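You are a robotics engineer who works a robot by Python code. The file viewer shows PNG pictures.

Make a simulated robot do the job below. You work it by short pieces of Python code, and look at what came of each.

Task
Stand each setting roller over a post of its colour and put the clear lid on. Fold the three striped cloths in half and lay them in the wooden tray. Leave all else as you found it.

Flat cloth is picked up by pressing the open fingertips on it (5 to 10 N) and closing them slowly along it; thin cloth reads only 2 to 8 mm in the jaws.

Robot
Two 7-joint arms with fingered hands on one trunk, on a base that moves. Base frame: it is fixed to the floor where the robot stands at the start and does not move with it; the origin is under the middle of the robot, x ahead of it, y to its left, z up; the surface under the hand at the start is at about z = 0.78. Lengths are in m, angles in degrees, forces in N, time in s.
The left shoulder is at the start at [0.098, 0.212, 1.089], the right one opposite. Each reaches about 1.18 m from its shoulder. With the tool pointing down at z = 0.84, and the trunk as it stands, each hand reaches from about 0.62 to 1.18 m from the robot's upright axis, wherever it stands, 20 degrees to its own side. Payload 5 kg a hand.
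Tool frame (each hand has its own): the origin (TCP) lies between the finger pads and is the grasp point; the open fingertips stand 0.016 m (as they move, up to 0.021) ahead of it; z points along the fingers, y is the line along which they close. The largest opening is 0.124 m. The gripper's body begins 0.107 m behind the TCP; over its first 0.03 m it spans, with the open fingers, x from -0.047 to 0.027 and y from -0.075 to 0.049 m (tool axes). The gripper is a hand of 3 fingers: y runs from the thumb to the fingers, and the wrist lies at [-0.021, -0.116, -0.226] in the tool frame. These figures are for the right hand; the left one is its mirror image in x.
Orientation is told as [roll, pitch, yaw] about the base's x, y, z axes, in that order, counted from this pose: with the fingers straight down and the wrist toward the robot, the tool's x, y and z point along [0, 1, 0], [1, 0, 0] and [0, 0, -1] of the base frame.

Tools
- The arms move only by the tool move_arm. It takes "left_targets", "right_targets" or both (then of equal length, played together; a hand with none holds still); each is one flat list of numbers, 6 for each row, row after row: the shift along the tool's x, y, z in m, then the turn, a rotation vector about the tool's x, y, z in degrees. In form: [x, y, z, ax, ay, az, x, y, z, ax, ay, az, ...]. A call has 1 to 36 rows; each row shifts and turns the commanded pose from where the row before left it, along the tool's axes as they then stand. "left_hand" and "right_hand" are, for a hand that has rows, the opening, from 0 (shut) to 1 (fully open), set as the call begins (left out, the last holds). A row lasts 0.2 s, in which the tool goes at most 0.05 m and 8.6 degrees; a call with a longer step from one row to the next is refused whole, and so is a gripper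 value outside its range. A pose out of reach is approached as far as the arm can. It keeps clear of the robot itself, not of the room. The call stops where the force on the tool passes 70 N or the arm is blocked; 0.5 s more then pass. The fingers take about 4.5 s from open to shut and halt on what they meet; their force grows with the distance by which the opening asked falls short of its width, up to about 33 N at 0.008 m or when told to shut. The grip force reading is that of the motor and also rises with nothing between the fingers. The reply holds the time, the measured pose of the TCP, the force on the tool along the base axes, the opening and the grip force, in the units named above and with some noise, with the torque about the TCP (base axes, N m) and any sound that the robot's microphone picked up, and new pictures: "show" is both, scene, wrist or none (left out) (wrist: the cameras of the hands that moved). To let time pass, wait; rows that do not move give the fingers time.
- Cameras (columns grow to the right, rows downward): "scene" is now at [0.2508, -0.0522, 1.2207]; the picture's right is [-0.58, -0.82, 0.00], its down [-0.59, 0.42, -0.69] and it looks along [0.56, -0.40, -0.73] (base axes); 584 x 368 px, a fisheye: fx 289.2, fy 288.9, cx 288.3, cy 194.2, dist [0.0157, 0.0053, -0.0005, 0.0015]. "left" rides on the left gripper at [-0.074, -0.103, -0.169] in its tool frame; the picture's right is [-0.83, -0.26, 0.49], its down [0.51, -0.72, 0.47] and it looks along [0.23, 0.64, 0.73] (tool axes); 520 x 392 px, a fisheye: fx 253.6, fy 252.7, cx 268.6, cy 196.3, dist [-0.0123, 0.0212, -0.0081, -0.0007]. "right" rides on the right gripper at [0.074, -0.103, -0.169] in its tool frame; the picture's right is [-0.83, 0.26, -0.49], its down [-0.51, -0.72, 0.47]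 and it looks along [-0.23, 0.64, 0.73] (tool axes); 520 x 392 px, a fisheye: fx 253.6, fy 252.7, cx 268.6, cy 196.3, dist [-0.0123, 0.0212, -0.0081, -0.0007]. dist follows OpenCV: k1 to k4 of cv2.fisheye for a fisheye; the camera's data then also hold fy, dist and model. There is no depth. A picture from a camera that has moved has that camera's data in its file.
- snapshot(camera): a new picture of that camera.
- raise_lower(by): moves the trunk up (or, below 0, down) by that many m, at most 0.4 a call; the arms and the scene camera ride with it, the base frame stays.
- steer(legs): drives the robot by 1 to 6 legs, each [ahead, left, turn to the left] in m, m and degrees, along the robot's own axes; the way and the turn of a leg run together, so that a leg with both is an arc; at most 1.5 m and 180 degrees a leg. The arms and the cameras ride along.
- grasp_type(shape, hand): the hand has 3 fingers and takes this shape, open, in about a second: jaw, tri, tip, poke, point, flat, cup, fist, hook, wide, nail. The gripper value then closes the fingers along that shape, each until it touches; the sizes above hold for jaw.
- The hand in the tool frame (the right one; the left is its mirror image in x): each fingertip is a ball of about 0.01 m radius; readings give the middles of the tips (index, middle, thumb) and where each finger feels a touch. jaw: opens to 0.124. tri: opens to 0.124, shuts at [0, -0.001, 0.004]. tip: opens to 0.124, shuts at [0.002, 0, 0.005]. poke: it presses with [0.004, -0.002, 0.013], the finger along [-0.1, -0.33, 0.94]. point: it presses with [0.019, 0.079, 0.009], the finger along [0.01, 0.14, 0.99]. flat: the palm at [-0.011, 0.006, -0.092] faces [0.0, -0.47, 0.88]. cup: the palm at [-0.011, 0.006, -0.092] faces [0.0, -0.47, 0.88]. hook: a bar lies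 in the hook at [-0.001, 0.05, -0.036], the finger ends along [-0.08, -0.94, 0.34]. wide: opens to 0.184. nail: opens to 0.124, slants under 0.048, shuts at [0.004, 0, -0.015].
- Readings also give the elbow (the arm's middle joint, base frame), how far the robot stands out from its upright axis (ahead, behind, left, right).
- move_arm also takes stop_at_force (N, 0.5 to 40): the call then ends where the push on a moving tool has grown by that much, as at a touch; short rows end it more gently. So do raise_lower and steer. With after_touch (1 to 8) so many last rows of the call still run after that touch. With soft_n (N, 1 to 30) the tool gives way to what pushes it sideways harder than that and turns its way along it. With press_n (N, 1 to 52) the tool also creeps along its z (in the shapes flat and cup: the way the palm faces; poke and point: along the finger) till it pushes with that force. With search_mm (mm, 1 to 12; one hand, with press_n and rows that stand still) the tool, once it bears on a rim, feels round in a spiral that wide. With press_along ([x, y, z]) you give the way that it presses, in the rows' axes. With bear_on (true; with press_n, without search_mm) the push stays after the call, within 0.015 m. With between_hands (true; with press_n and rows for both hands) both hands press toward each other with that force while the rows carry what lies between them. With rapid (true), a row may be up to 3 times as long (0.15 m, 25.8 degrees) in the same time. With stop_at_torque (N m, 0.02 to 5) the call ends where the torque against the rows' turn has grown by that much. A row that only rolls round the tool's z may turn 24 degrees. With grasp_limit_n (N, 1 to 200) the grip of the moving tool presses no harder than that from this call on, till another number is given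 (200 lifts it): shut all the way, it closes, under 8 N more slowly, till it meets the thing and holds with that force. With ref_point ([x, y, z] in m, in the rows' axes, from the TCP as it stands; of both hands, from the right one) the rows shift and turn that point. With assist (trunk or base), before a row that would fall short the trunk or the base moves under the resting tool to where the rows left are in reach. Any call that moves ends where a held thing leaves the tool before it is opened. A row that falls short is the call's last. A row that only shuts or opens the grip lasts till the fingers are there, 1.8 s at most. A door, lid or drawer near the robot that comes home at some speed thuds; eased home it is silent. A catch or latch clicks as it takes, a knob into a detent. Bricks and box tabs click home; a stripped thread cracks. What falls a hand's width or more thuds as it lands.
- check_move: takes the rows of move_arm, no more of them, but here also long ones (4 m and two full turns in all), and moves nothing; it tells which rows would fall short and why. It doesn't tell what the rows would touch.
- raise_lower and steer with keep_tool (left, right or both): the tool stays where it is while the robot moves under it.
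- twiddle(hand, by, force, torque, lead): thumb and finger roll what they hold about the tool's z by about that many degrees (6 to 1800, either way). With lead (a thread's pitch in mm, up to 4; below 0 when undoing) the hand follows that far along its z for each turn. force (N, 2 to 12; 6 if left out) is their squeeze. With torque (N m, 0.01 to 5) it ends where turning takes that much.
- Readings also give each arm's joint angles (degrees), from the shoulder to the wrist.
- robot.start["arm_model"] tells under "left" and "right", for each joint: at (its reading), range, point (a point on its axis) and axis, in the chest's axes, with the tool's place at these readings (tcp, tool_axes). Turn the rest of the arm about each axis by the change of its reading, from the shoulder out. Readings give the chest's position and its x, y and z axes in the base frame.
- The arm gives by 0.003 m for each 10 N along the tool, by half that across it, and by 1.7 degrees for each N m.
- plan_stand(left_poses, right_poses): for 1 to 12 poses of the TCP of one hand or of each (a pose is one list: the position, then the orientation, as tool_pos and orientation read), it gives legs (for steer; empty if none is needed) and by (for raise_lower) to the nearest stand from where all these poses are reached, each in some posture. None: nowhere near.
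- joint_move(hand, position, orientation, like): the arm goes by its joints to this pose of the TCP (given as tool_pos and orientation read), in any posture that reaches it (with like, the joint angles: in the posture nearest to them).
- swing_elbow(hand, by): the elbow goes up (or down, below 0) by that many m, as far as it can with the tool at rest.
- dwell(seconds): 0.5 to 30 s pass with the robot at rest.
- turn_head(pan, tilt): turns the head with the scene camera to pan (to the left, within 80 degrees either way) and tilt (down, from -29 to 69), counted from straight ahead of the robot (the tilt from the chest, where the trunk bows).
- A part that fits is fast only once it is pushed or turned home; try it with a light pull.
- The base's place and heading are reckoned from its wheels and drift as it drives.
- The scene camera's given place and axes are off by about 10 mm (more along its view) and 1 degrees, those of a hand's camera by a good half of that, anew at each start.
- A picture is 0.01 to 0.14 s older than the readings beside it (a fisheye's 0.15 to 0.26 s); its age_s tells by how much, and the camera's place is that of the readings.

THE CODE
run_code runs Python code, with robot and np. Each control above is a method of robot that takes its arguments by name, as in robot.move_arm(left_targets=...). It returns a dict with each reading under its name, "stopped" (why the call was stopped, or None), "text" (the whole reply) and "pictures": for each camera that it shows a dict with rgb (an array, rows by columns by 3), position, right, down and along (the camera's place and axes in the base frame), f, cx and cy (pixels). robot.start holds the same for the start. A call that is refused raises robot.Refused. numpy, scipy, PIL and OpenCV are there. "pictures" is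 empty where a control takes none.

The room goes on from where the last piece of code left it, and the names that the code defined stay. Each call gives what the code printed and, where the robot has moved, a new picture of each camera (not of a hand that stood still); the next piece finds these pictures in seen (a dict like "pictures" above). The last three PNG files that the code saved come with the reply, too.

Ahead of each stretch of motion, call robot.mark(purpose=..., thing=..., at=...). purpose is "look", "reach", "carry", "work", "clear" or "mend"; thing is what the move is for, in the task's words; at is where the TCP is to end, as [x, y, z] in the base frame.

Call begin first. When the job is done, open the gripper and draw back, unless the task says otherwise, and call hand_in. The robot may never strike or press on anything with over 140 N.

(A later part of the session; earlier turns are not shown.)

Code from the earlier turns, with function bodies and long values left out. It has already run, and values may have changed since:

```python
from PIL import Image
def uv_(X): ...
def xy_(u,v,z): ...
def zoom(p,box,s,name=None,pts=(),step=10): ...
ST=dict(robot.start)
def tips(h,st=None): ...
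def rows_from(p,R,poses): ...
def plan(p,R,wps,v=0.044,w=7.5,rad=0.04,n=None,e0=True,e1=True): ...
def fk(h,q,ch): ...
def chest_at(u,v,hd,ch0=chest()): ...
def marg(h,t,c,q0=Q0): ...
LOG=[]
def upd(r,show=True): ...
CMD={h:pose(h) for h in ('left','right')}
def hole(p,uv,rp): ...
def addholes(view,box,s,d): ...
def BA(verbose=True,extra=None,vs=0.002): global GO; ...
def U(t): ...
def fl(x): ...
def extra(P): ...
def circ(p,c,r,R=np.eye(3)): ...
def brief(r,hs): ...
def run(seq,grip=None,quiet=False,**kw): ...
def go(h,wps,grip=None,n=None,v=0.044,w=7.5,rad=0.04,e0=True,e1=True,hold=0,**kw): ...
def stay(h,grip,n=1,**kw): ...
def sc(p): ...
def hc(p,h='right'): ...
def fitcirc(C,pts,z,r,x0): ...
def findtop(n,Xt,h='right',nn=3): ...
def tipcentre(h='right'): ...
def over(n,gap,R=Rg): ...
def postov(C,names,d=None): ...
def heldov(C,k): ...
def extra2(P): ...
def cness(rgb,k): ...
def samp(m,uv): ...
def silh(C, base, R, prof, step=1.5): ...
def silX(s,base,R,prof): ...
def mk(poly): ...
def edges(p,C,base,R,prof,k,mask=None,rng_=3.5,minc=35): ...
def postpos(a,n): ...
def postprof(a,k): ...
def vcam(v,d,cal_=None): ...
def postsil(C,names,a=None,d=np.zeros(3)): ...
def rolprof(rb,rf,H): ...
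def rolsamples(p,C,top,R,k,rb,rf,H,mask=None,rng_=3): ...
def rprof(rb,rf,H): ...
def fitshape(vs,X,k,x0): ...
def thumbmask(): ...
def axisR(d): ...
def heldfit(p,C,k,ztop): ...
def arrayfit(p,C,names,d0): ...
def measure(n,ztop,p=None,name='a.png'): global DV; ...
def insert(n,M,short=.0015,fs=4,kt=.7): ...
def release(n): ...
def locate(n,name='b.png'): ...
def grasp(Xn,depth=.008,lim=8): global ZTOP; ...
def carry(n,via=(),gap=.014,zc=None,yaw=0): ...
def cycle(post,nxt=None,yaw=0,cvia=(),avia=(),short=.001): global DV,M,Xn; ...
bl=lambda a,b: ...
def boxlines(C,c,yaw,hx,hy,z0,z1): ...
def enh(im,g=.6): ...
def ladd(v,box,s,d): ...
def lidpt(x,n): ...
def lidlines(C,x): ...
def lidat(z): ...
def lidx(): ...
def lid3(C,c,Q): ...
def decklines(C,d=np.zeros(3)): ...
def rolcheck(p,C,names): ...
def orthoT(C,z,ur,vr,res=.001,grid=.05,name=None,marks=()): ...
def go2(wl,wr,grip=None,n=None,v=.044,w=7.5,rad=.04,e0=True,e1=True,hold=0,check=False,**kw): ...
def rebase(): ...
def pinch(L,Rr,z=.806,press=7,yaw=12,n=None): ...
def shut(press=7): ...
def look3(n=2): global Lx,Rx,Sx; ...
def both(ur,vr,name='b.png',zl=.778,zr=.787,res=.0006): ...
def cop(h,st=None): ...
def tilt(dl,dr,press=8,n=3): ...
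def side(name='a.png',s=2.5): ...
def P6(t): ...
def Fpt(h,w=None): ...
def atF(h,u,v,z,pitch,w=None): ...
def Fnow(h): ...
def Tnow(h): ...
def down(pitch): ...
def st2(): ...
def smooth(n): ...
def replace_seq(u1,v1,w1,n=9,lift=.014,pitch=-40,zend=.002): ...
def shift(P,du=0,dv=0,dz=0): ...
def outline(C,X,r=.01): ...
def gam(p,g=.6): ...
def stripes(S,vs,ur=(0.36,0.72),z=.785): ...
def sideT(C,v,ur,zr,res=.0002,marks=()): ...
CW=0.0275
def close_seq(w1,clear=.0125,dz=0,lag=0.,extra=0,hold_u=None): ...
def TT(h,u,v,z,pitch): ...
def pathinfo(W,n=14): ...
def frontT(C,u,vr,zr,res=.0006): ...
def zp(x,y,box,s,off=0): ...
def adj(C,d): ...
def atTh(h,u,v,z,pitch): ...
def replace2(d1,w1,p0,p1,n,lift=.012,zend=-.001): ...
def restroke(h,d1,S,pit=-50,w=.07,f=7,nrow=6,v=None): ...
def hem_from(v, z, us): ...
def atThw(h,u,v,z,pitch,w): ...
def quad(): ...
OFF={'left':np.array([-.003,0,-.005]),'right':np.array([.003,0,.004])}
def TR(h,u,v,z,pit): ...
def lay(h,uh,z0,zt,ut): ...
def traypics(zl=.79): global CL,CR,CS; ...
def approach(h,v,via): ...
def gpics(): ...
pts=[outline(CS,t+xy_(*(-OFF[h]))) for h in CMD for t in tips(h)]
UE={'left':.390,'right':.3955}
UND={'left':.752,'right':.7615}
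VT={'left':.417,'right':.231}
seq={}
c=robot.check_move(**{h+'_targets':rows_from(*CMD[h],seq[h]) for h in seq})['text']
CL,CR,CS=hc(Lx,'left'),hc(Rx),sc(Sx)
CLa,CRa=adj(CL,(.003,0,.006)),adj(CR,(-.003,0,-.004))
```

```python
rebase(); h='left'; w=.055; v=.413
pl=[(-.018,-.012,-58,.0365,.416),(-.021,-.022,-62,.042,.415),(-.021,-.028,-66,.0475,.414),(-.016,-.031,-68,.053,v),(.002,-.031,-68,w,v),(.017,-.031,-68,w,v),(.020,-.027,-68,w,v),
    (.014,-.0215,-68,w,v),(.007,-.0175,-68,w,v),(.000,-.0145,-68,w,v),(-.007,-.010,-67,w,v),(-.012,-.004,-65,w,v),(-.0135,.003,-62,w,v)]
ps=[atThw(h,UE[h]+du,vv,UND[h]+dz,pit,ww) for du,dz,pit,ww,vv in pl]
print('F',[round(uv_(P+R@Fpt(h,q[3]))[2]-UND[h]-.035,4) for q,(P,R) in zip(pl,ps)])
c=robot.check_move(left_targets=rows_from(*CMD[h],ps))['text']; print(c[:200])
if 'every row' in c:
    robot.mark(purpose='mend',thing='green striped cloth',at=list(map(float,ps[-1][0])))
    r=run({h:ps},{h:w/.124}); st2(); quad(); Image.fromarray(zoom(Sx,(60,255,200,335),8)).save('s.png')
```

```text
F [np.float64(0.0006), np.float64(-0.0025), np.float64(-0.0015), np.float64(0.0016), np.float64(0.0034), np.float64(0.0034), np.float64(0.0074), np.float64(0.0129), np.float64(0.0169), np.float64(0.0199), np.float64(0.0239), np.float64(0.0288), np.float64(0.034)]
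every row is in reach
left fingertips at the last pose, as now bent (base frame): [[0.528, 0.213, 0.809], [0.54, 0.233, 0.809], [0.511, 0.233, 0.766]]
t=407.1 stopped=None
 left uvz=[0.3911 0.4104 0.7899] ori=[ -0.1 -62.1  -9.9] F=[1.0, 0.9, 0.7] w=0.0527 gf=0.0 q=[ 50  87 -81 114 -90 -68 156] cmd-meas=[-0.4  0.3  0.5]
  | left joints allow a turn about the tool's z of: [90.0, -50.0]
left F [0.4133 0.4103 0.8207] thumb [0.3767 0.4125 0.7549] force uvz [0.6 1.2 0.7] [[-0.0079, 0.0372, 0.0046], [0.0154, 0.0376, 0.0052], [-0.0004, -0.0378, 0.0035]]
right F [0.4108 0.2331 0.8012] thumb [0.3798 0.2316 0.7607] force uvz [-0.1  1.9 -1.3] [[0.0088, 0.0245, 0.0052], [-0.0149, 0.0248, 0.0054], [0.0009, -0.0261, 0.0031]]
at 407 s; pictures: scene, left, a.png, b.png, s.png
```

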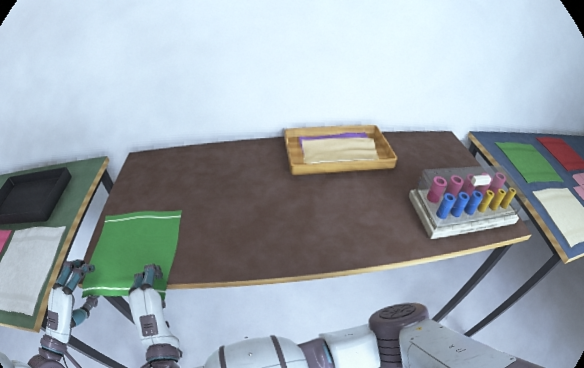

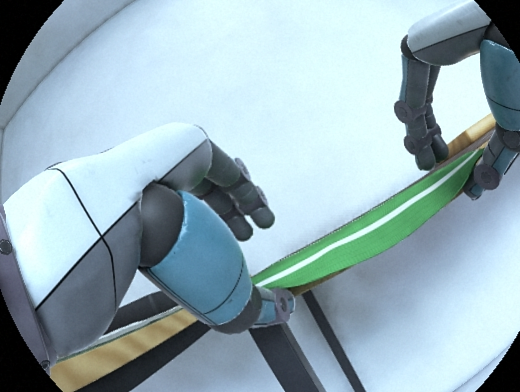

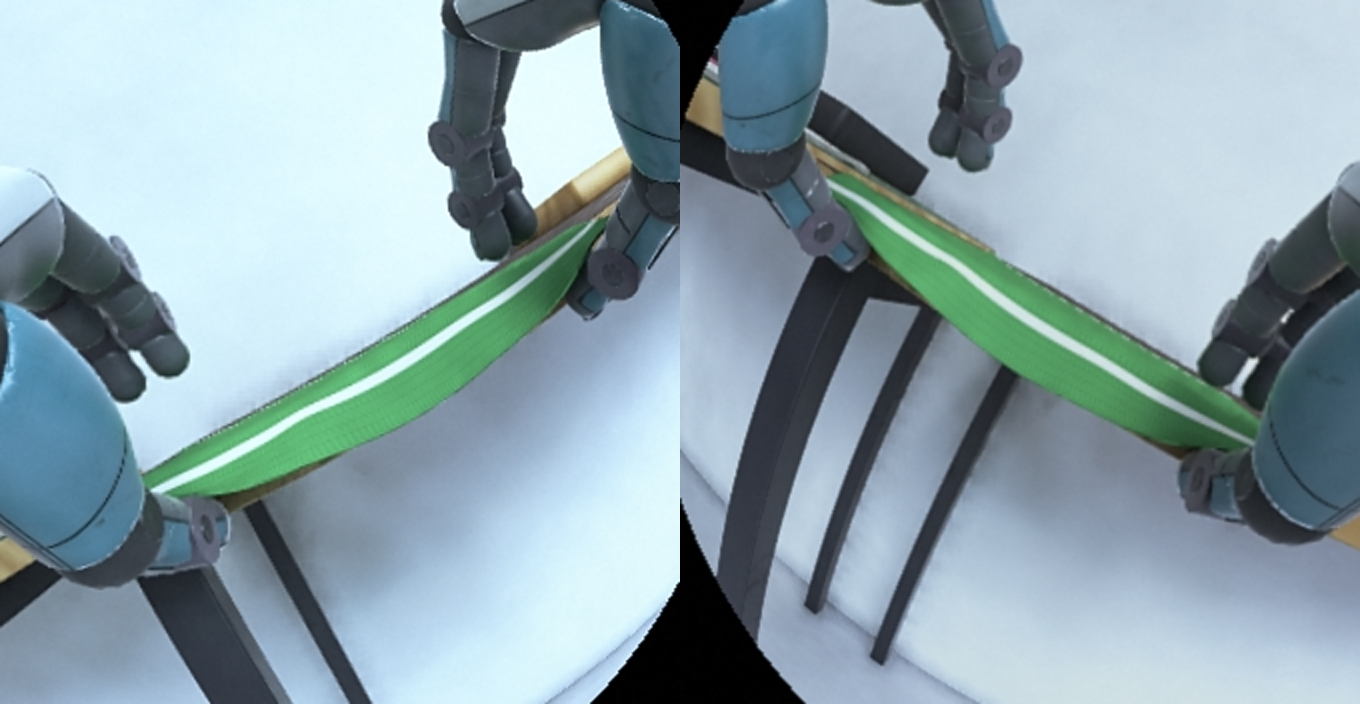

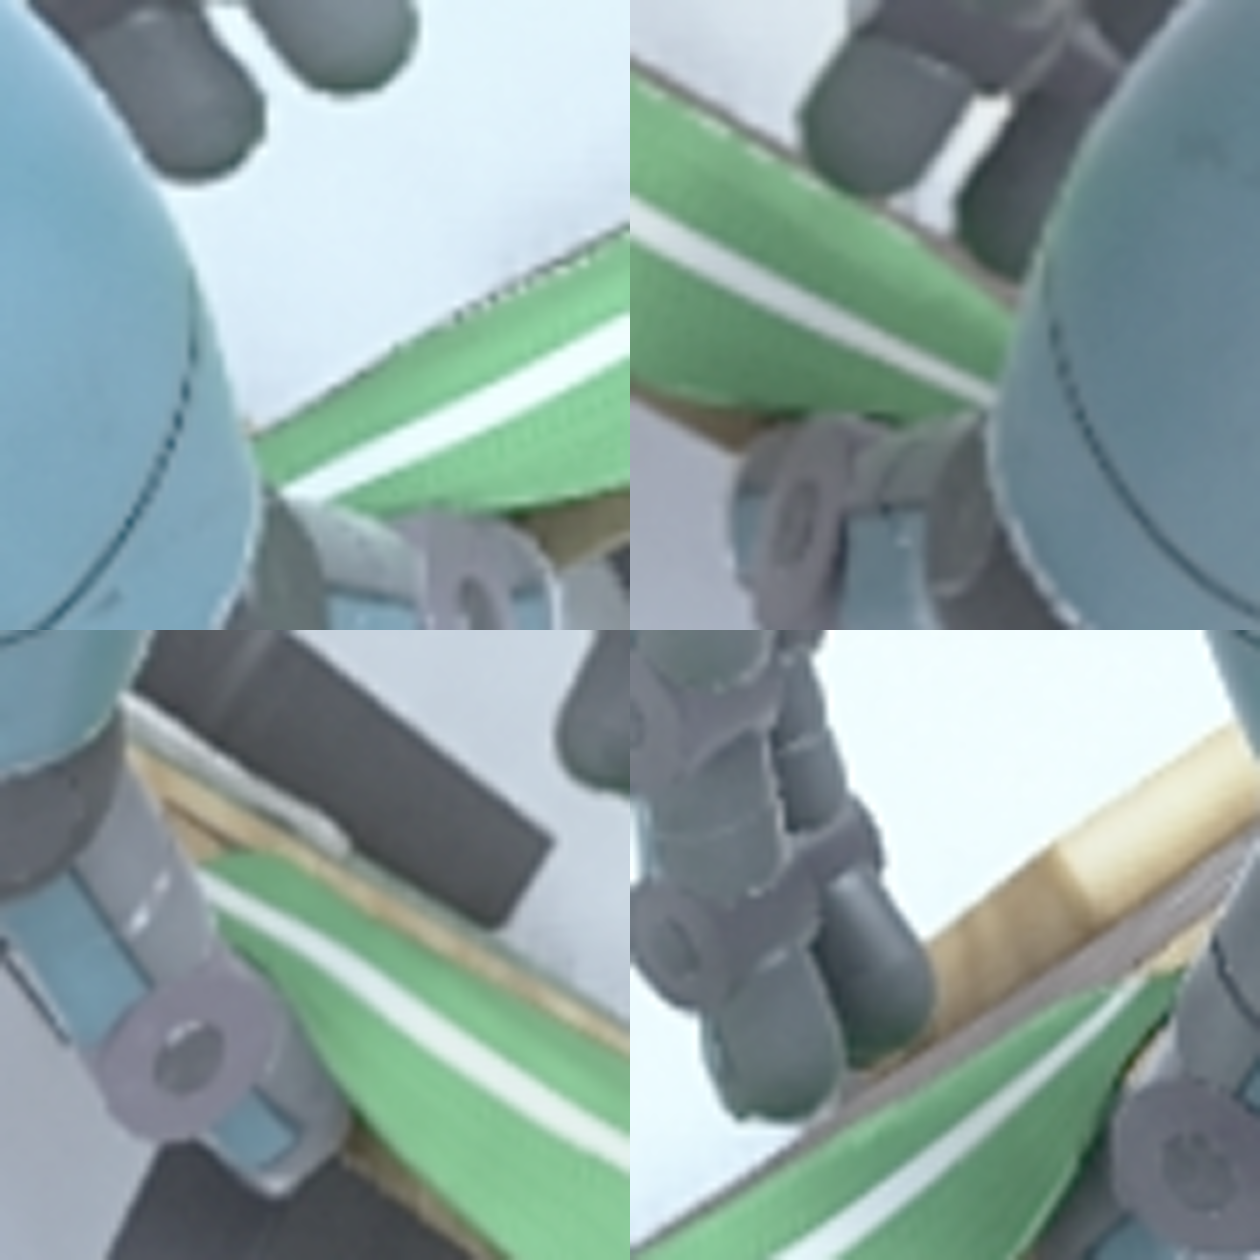

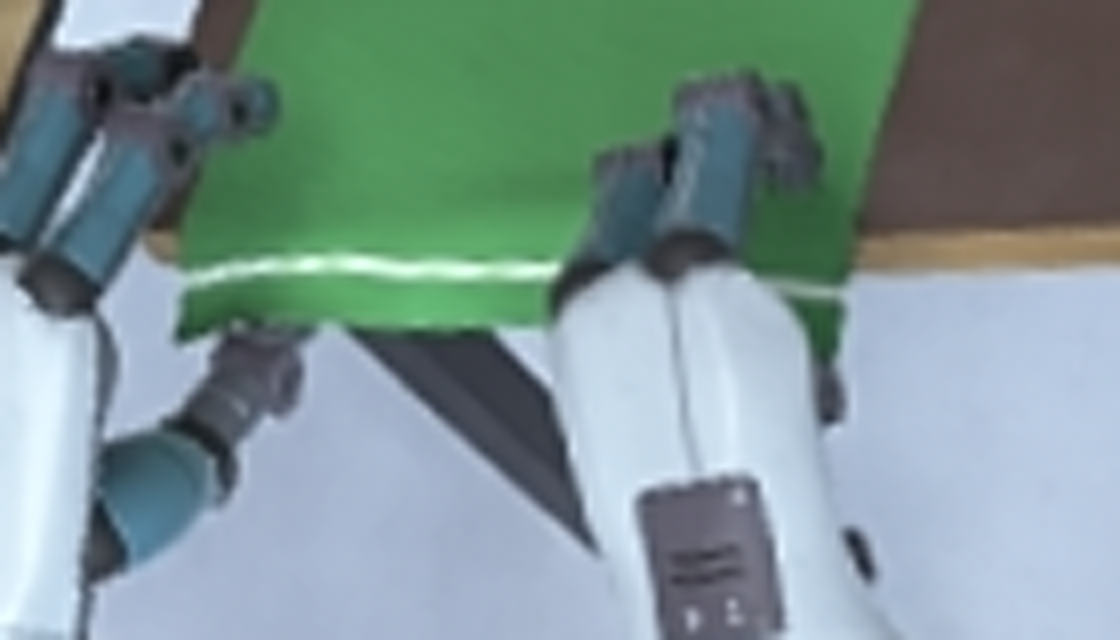

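```python
rebase(); seq={}
for h in CMD:
    T0=Tnow(h); w0=ST[h+'_grip_width']; p0=ST[h+'_orientation'][1]; ps=[]
    for i in range(11):
        w=max(0,w0-CW*.2*(i+1)); f=1-w/w0
        ps.append(atThw(h,T0[0]+f*(UE[h]-.014-T0[0]),T0[1],T0[2]+f*(UND[h]+.025-T0[2]),p0+f*(-58-p0),w))
    seq[h]=ps
robot.mark(purpose='reach',thing='green striped cloth',at=list(map(float,seq['right'][-1][0])))
r=run(seq,{h:0 for h in CMD},grasp_limit_n=10); st2()
quad()
```

```text
t=409.8 stopped=None
 left uvz=[0.3781 0.4122 0.7886] ori=[  0.2 -57.9 -10.4] F=[0.9, 0.8, 1.2] w=0.0000 gf=9.6 q=[ 49  90 -81 117 -89 -64 156] cmd-meas=[-0.  -0.  -0.6]
 right uvz=[0.3838 0.2318 0.7976] ori=[ -0.3 -58.2  10.4] F=[0.9, 2.1, -0.8] w=0.0000 gf=10.2 q=[ 68   6 -98 106 -59 -91  86] cmd-meas=[-0.1  0.2 -0.1]
  | left joints allow a turn about the tool's z of: [90.0, -50.0]
  | right joints allow a turn about the tool's z of: [130.0, -250.0]
left F [0.3858 0.4145 0.7901] thumb [0.3765 0.4123 0.7773] force uvz [0.5 1.1 1.2] [[-0.0085, 0.0071, 0.0058], [0.0159, 0.003, 0.0047], [-0.0002, -0.0105, 0.0046]]
right F [0.3902 0.2284 0.7968] thumb [0.3824 0.231  0.7849] force uvz [ 0.   2.3 -0.8] [[0.0075, 0.0031, 0.0053], [-0.0164, 0.0016, 0.0053], [-0.0005, -0.0116, 0.0054]]
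at 410 s; pictures: scene, right, left, a.png, b.png
```

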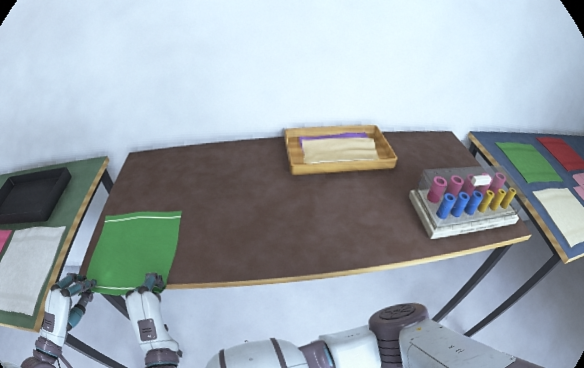

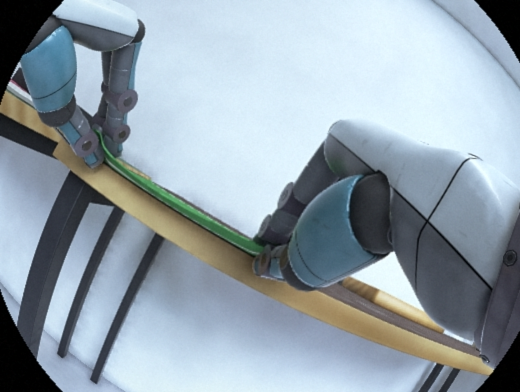

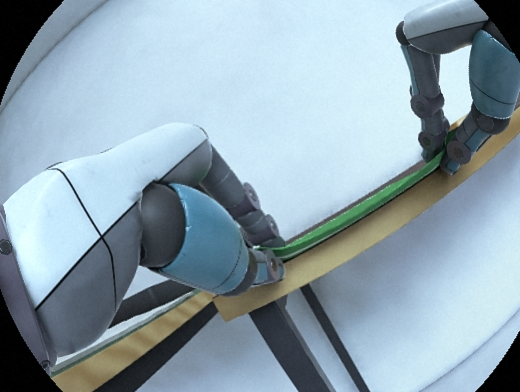

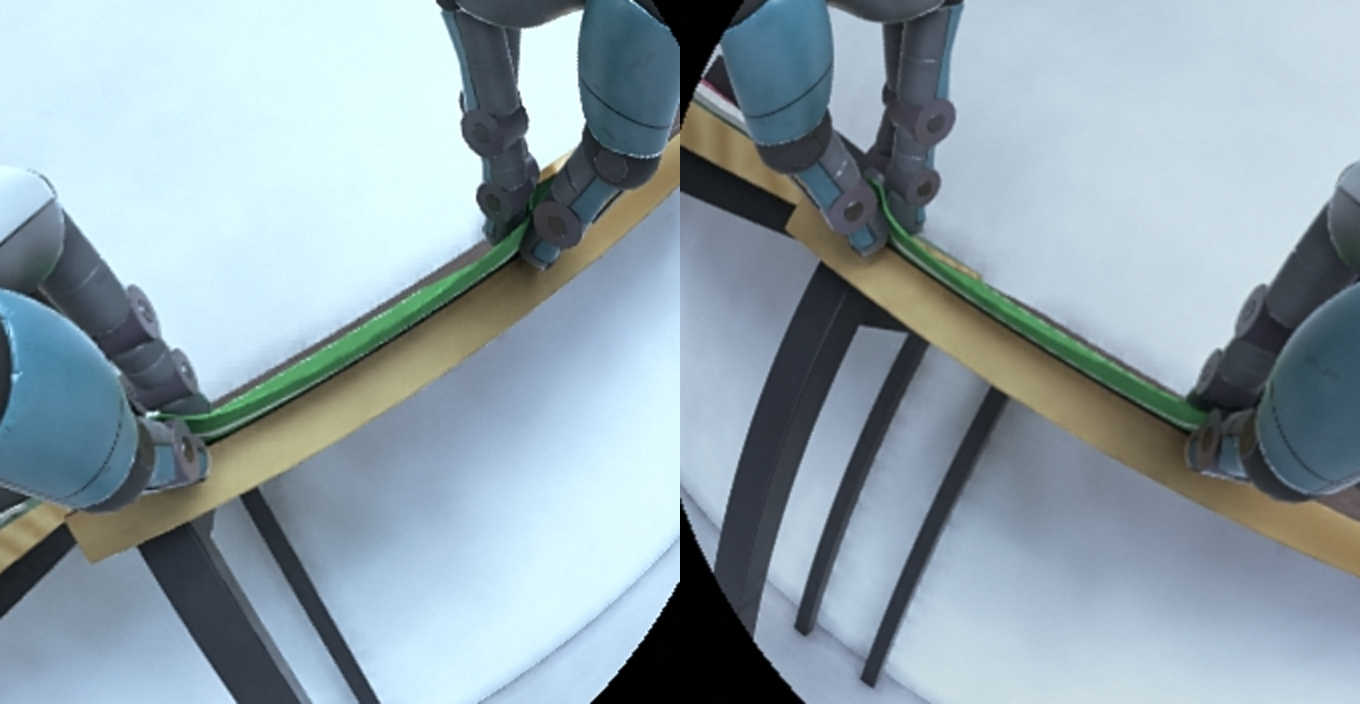

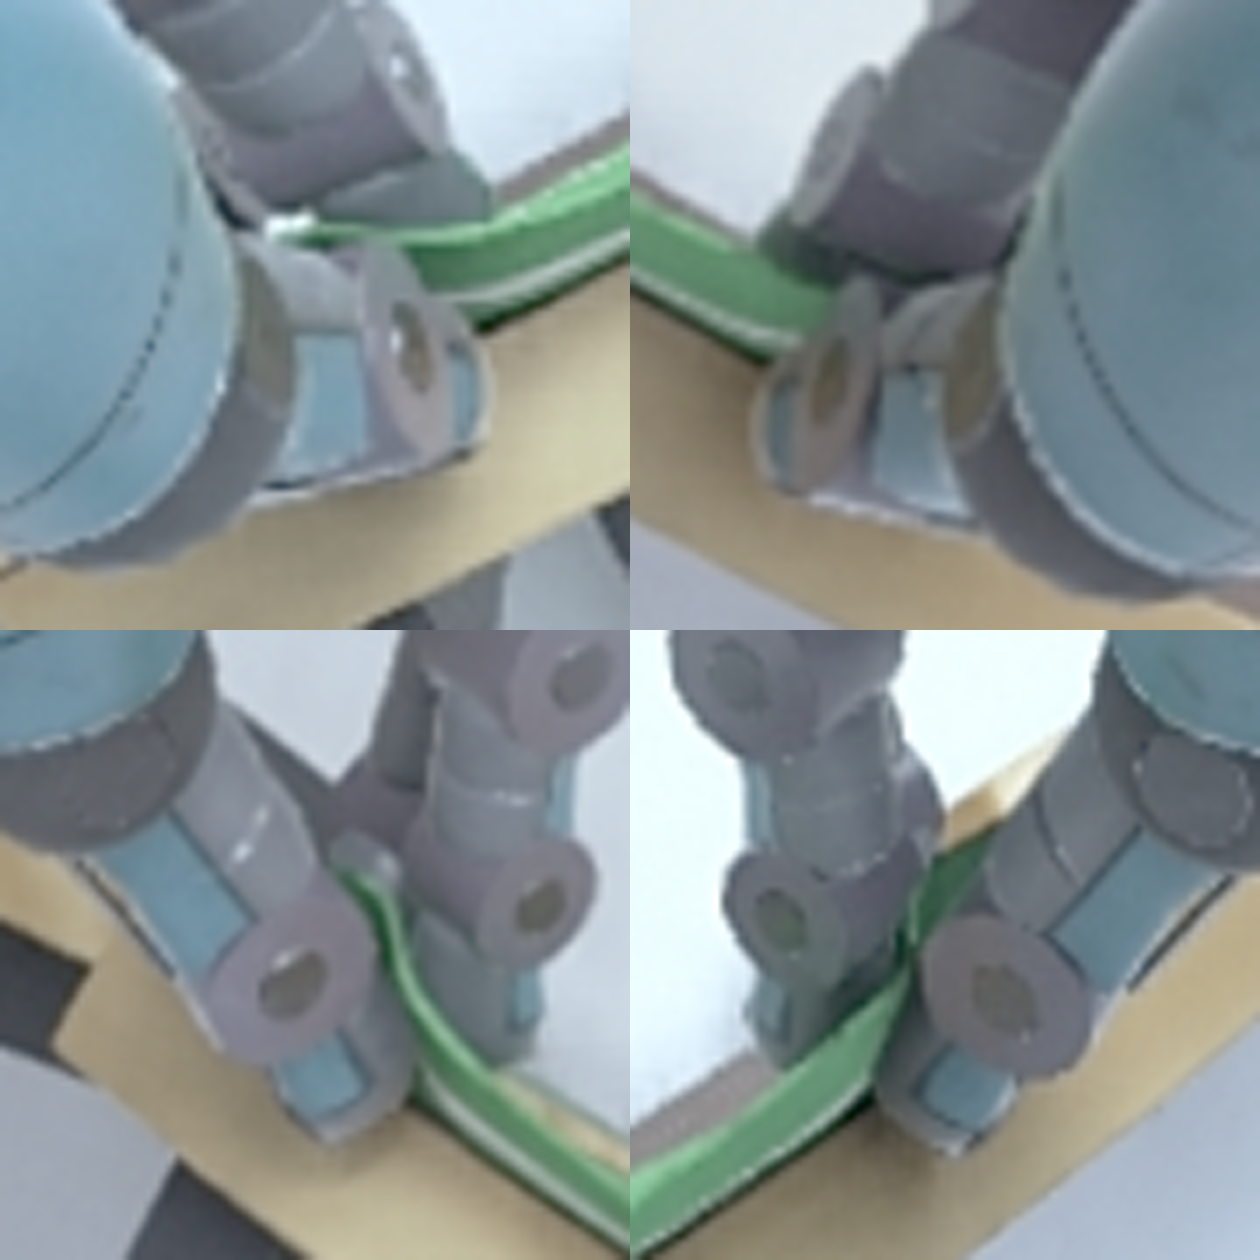

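```python
rebase()
def pair(u,vc,z,pit,half=.0895): return TR('left',u,vc+half,z,pit),TR('right',u,vc-half,z,pit)
P=[pair(.381,.322,.822,-57,.09),pair(.44,.32,.895,-51),pair(.53,.305,1.02,-43),pair(.62,.20,1.10,-36),pair(.70,-.12,1.105,-35),pair(.757,-.292,1.103,-35)]
wl=[p[0] for p in P]; wr=[p[1] for p in P]
ok=go2(wl,wr,v=.034,rad=.05,check=True)
if ok:
    robot.mark(purpose='carry',thing='green striped cloth',at=list(map(float,wr[-1][0])))
    r=go2(wl,wr,v=.034,rad=.05); st2()
    look3(2); look3(2); look3(3); CL,CR,CS=hc(Lx,'left'),hc(Rx),sc(Sx); CLa,CRa=adj(CL,(.003,0,.005)),adj(CR,(-.003,0,-.004))
    Image.fromarray(np.hstack([frontT(C,.76,(-.46,-.12),(.79,1.13),.0007) for C in (CLa,CS,CRa)])).save('a.png')
    Image.fromarray(np.hstack([zoom(Lx,(320,250,520,392),3),zoom(Rx,(30,250,230,392),3)])).save('b.png')
    Image.fromarray(zoom(Sx,(290,110,410,180),8)).save('s.png')
```

```text
every row is in reach
left fingertips at the last pose, as now bent (base frame): [[0.623, -0.489, 1.096], [0.632, -0.466, 1.094], [0.615, -0.474, 1.087]]
right fingertips at the last pose, as now bent (base frame): [[0.561, -0.638, 1.104], [0.555, -0.661, 1.104], [0.547, -0.644, 1.096]]
t=416.8 stopped=None
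 left uvz=[ 0.7544 -0.2024  1.0963] ori=[  0.5 -35.3 -10.3] F=[-0.1, -1.0, 0.7] w=0.0000 gf=9.8 q=[ 97  10 -58  92   6 -72  54] cmd-meas=[-0.4  0.1  1.7]
 right uvz=[ 0.7588 -0.3817  1.1065] ori=[  0.3 -35.1   9.9] F=[1.0, 2.5, -1.0] w=0.0000 gf=10.6 q=[ 84  54 -37  99  43 -48  28] cmd-meas=[ 1.2 -0.3  0.5]
  | left joints allow a turn about the tool's z of: [210.0, -90.0]
  | right joints allow a turn about the tool's z of: [100.0, -190.0]
left F [ 0.7629 -0.1996  1.0951] thumb [ 0.7502 -0.2015  1.0872] force uvz [ 0.3 -1.   0.7] [[-0.0074, 0.0083, 0.0064], [0.0159, 0.003, 0.0047], [0.0001, -0.0088, 0.0049]]
right F [ 0.7644 -0.3852  1.1035] thumb [ 0.7526 -0.3833  1.0954] force uvz [-0.   2.7 -1. ] [[0.0075, 0.0031, 0.0053], [-0.0164, 0.0016, 0.0053], [-0.0005, -0.0116, 0.0054]]
at 418 s; pictures: scene, right, left, a.png, b.png, s.png
```

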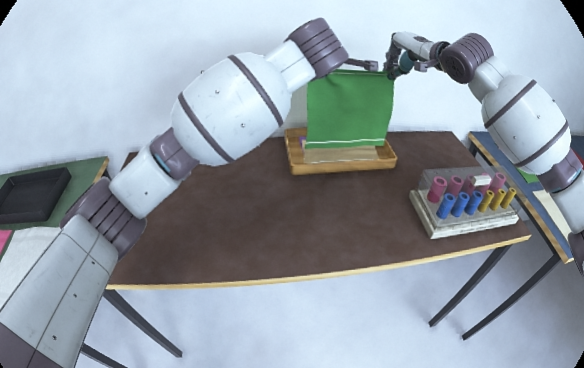

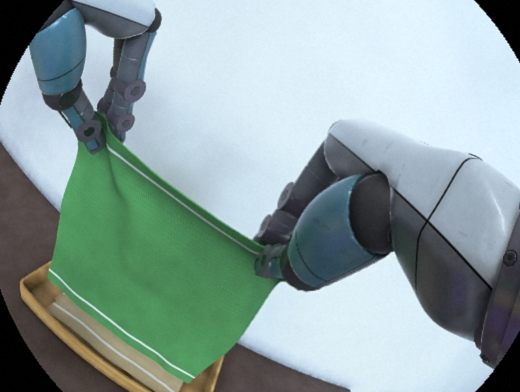

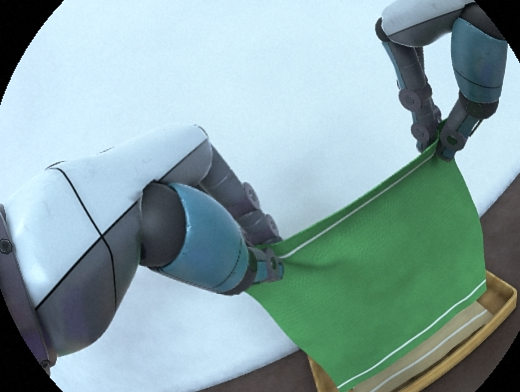

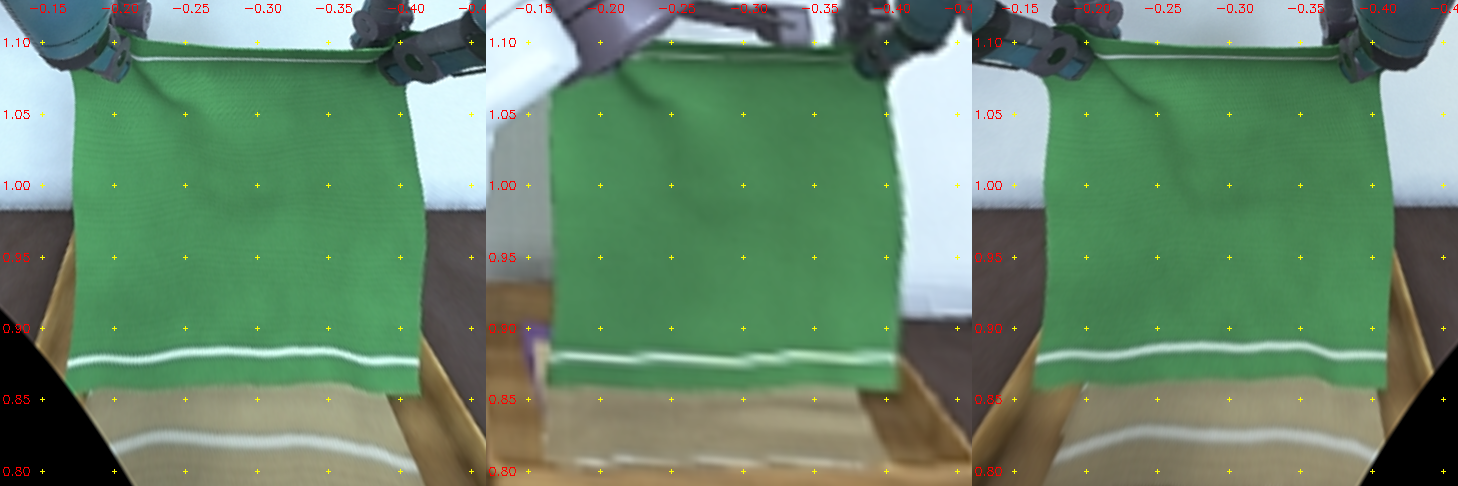

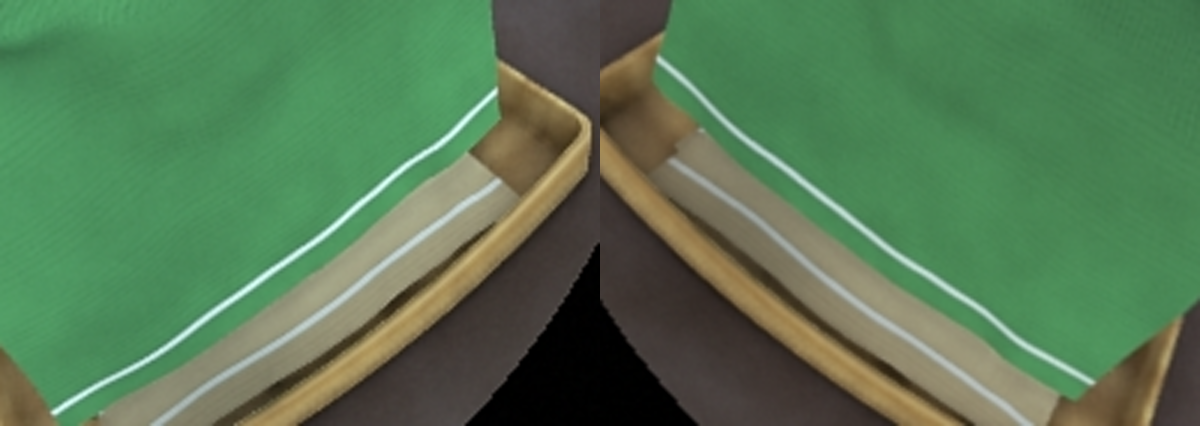

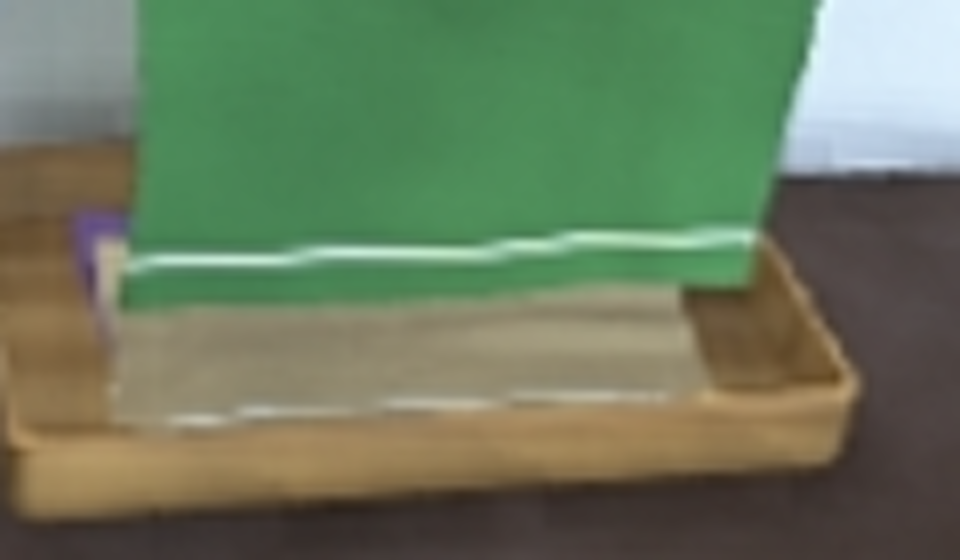

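```python
rebase()
VV={'left':-.2065,'right':-.3815}
wl=lay('left',.753,1.040,.921,.900); wr=lay('right',.753,1.040,.921,.900)
robot.mark(purpose='work',thing='green striped cloth',at=list(map(float,wr[-1][0])))
r=go2(wl,wr,v=.018,rad=.012); st2(); traypics(.797)
```

```text
t=421.3 stopped=None
 left uvz=[ 0.8957 -0.2067  0.9154] ori=[ -0.1 -33.5 -10.1] F=[0.4, 0.3, 0.8] w=0.0000 gf=10.0 q=[ 94   2 -61  58   0 -44  57] cmd-meas=[ 1.3 -0.3  0.6]
 right uvz=[ 0.9029 -0.3829  0.924 ] ori=[ -0.2 -33.9   9.8] F=[0.6, 1.3, -0.9] w=0.0000 gf=10.2 q=[ 86  39 -46  67  44 -28  14] cmd-meas=[0.7 1.3 1. ]
  | left joints allow a turn about the tool's z of: [40.0, -70.0]
  | right joints allow a turn about the tool's z of: [100.0, -10.0]
left F [ 0.9041 -0.2039  0.9139] thumb [ 0.8912 -0.2058  0.9065] force uvz [0.3 0.4 0.8] [[-0.0074, 0.0083, 0.0064], [0.0159, 0.003, 0.0047], [0.0001, -0.0088, 0.0049]]
right F [ 0.9085 -0.3865  0.9209] thumb [ 0.8965 -0.3846  0.913 ] force uvz [ 0.1  1.4 -0.9] [[0.0075, 0.0031, 0.0053], [-0.0164, 0.0016, 0.0053], [-0.0005, -0.0116, 0.0054]]
at 421 s; pictures: scene, right, left, a.png, s.png, b.png
```

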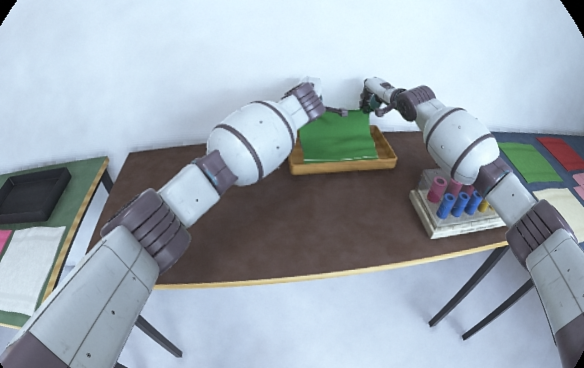

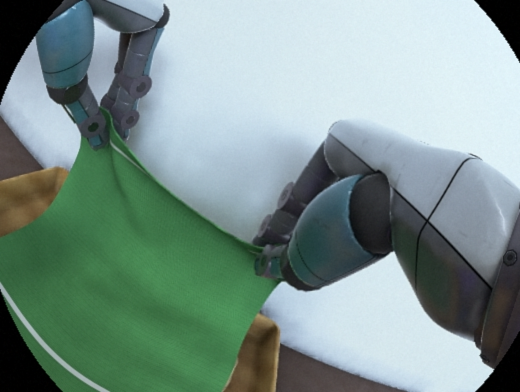

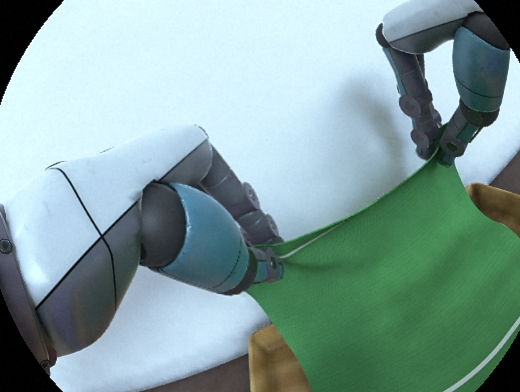

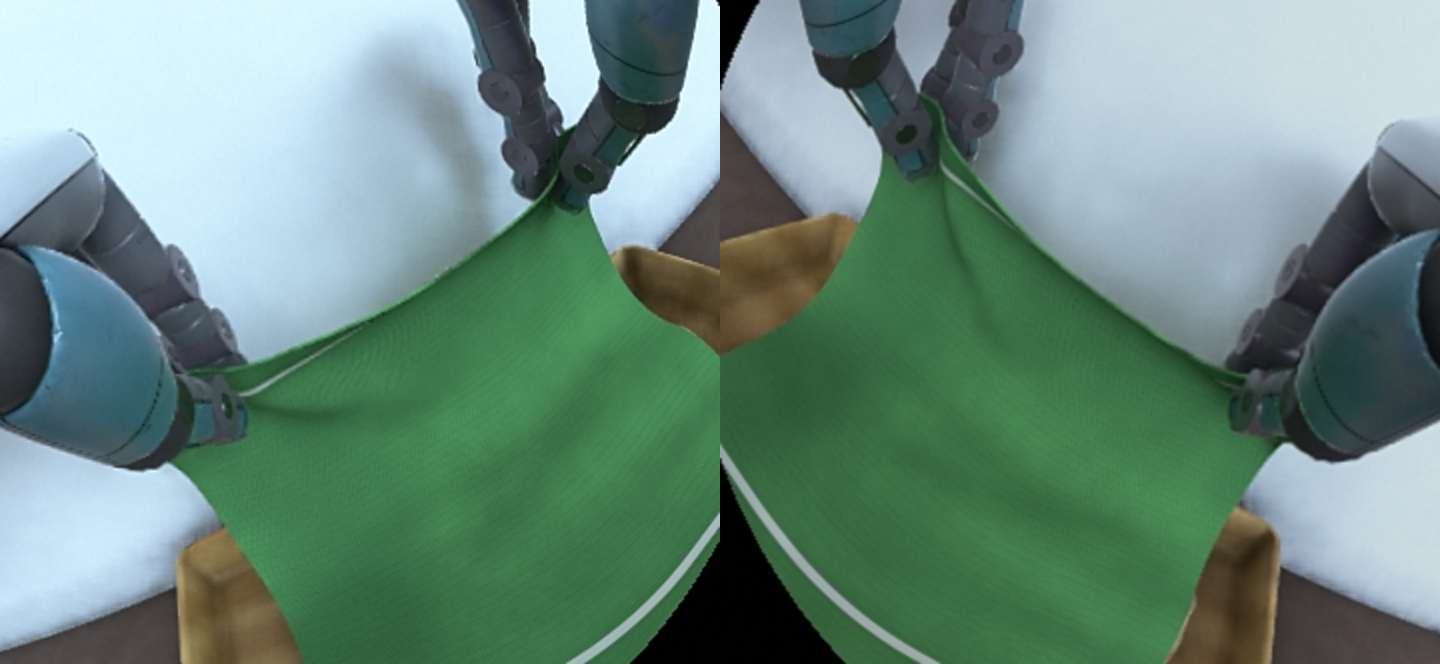

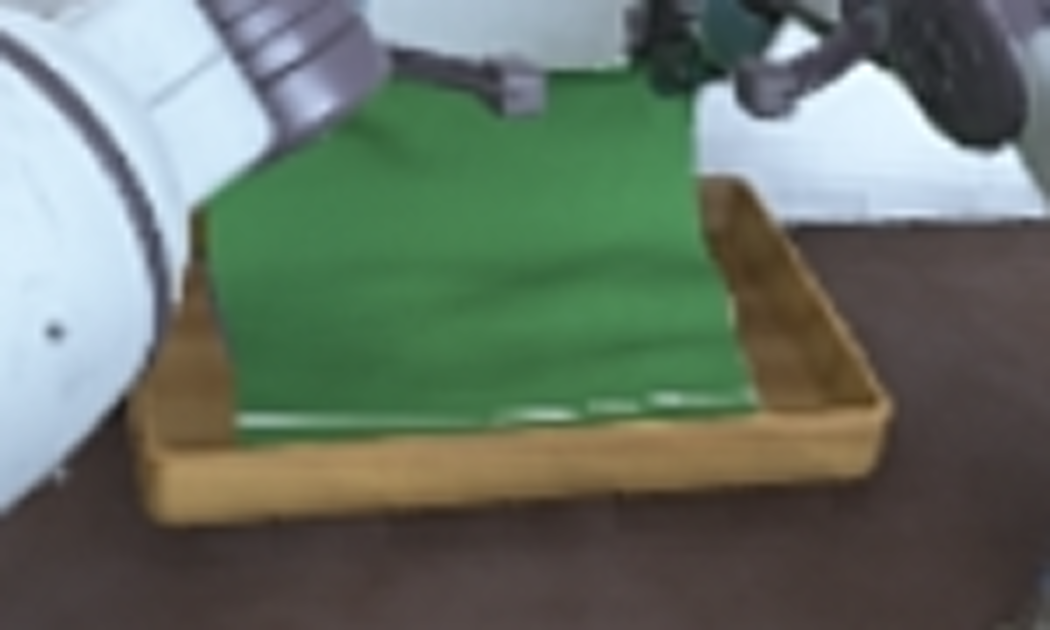

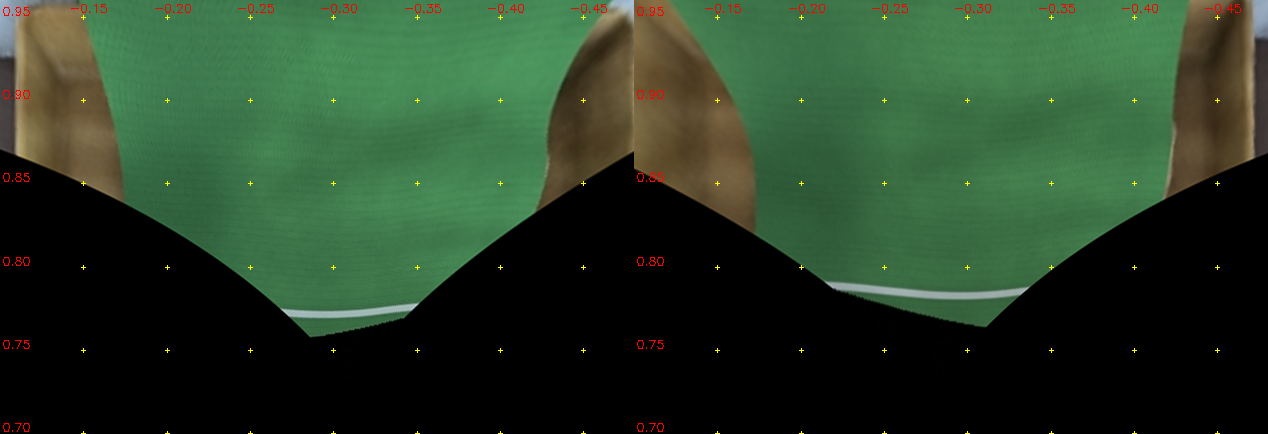

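```python
rebase()
wl=[TR('left',.862,-.2065,.902,-28),TR('left',.823,-.2065,.868,-21),TR('left',.786,-.2065,.832,-14)]
wr=[TR('right',.862,-.3815,.902,-28),TR('right',.823,-.3815,.868,-21),TR('right',.786,-.3815,.832,-14)]
robot.mark(purpose='work',thing='green striped cloth',at=list(map(float,wr[-1][0])))
r=go2(wl,wr,v=.018,rad=.03); st2(); traypics(.797)
```

```text
t=423.9 stopped=None
 left uvz=[ 0.7836 -0.2067  0.8264] ori=[ -0.1 -14.1  -9.6] F=[0.2, 0.1, 0.4] w=0.0000 gf=9.8 q=[ 89   6 -63  70  15 -62  51] cmd-meas=[-0.5  0.5  0.6]
 right uvz=[ 0.7887 -0.3816  0.8373] ori=[  0.  -13.9  10. ] F=[0.7, 0.9, -0.9] w=0.0000 gf=9.7 q=[ 82  46 -50  80  48 -46  19] cmd-meas=[ 0.3 -0.  -1.3]
  | left joints allow a turn about the tool's z of: [100.0, -90.0]
  | right joints allow a turn about the tool's z of: [90.0, -100.0]
left F [ 0.7911 -0.2037  0.8224] thumb [ 0.7764 -0.2054  0.8195] force uvz [0.1 0.2 0.4] [[-0.0074, 0.0083, 0.0064], [0.0159, 0.003, 0.0047], [0.0001, -0.0088, 0.0049]]
right F [ 0.793  -0.3854  0.8327] thumb [ 0.779  -0.3838  0.8293] force uvz [ 0.3  1.1 -0.9] [[0.0075, 0.0031, 0.0053], [-0.0164, 0.0016, 0.0053], [-0.0005, -0.0116, 0.0054]]
at 424 s; pictures: scene, right, left, a.png, s.png, b.png
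```

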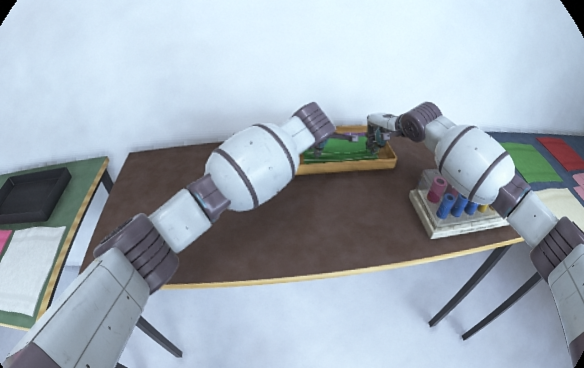

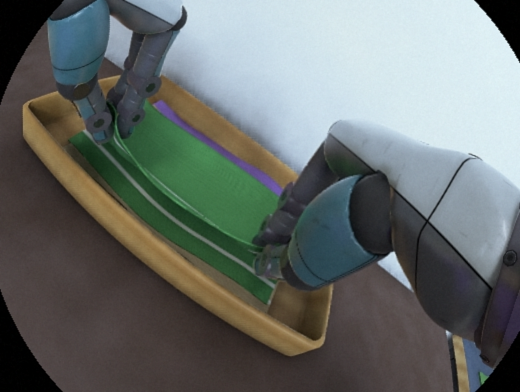

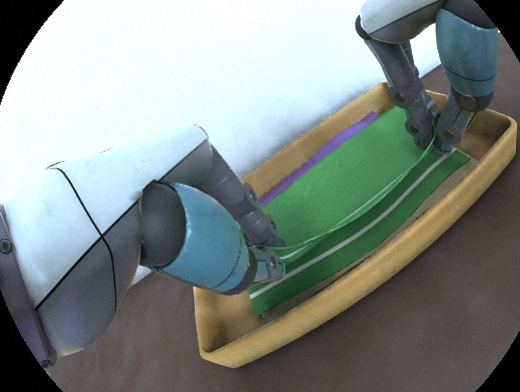

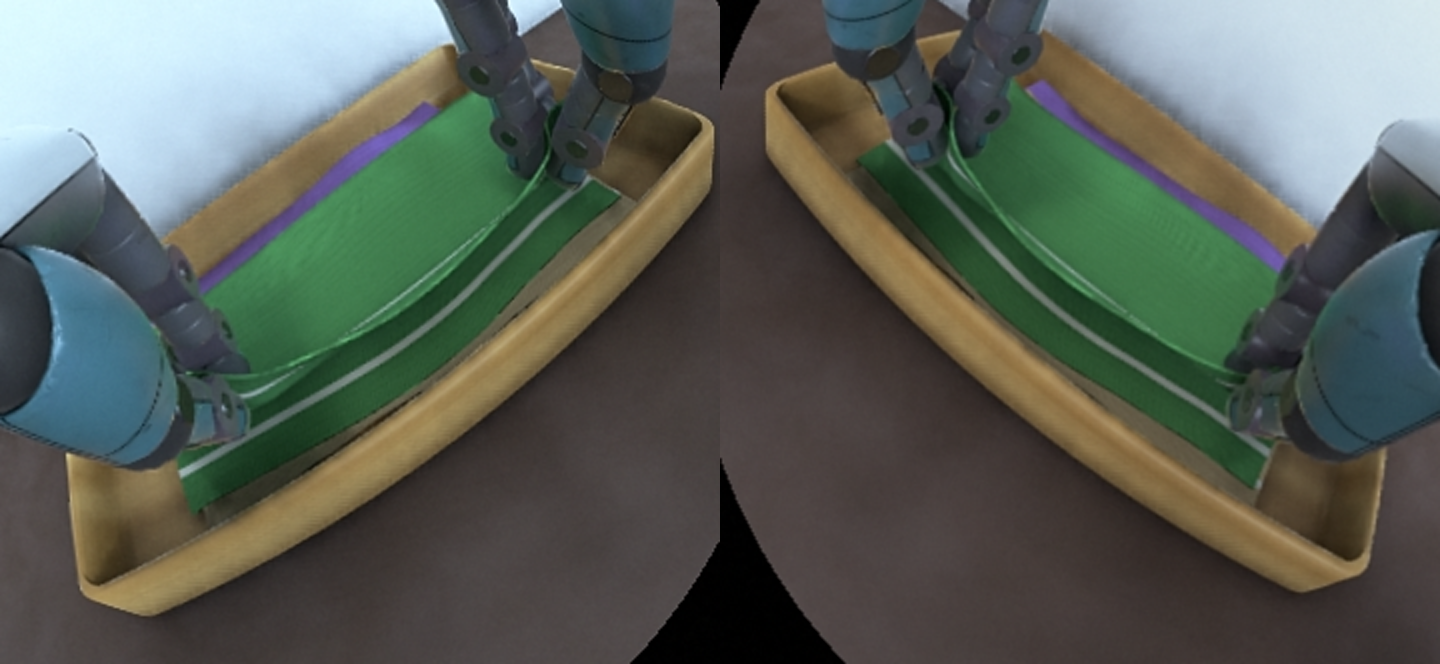

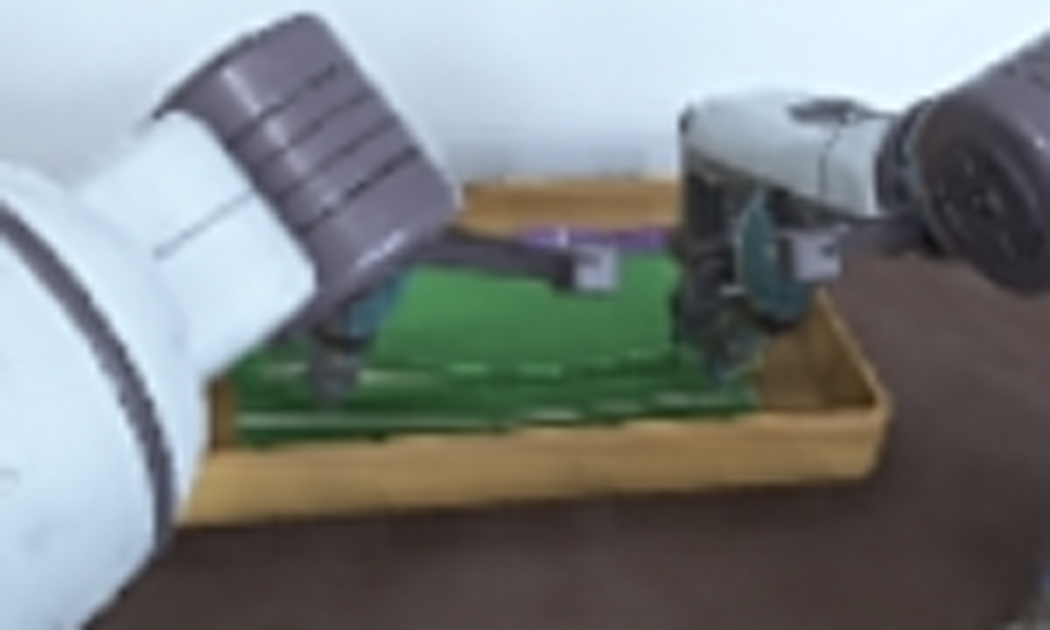

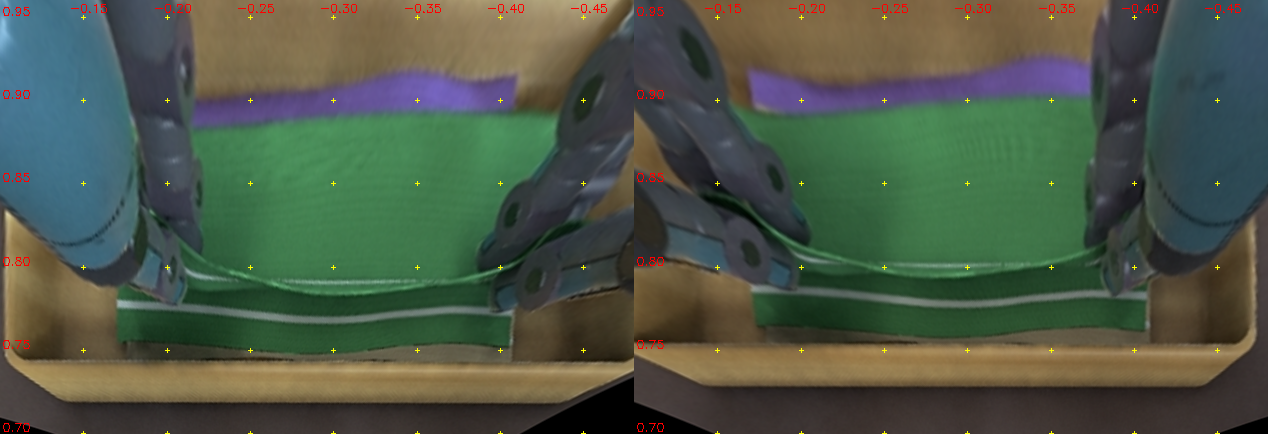

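```python
rebase()
wl=[TR('left',.788,-.2065,.834,-14),TR('left',.786,-.2065,.868,-16),TR('left',.765,-.203,.915,-22)]
wr=[TR('right',.788,-.3815,.834,-14),TR('right',.786,-.3815,.868,-16),TR('right',.765,-.385,.915,-22)]
seq={'left':[CMD['left']]*2+plan(*CMD['left'],wl,n=7,rad=.015),'right':[CMD['right']]*2+plan(*CMD['right'],wr,n=7,rad=.015)}
robot.mark(purpose='clear',thing='green striped cloth',at=list(map(float,wr[-1][0])))
r=run(seq,{h:.024/.124 for h in CMD}); traypics(.80)
```

```text
t=426.9 stopped=None
 left uvz=[ 0.762  -0.2026  0.91  ] ori=[  0.  -22.1 -10.1] F=[0.4, 0.0, 0.5] w=0.0250 gf=0.1 q=[ 90  10 -63  82  10 -67  55] cmd-meas=[-0.1 -0.3  0. ]
 right uvz=[ 0.7675 -0.3852  0.9189] ori=[ -0.3 -22.1  10.3] F=[0.5, 0.3, -0.8] w=0.0243 gf=0.2 q=[ 80  51 -45  91  44 -45  24] cmd-meas=[0.6 0.  0.1]
  | left joints allow a turn about the tool's z of: [140.0, -120.0]
  | right joints allow a turn about the tool's z of: [160.0, -180.0]
at 427 s; pictures: scene, right, left, a.png, s.png, b.png
```

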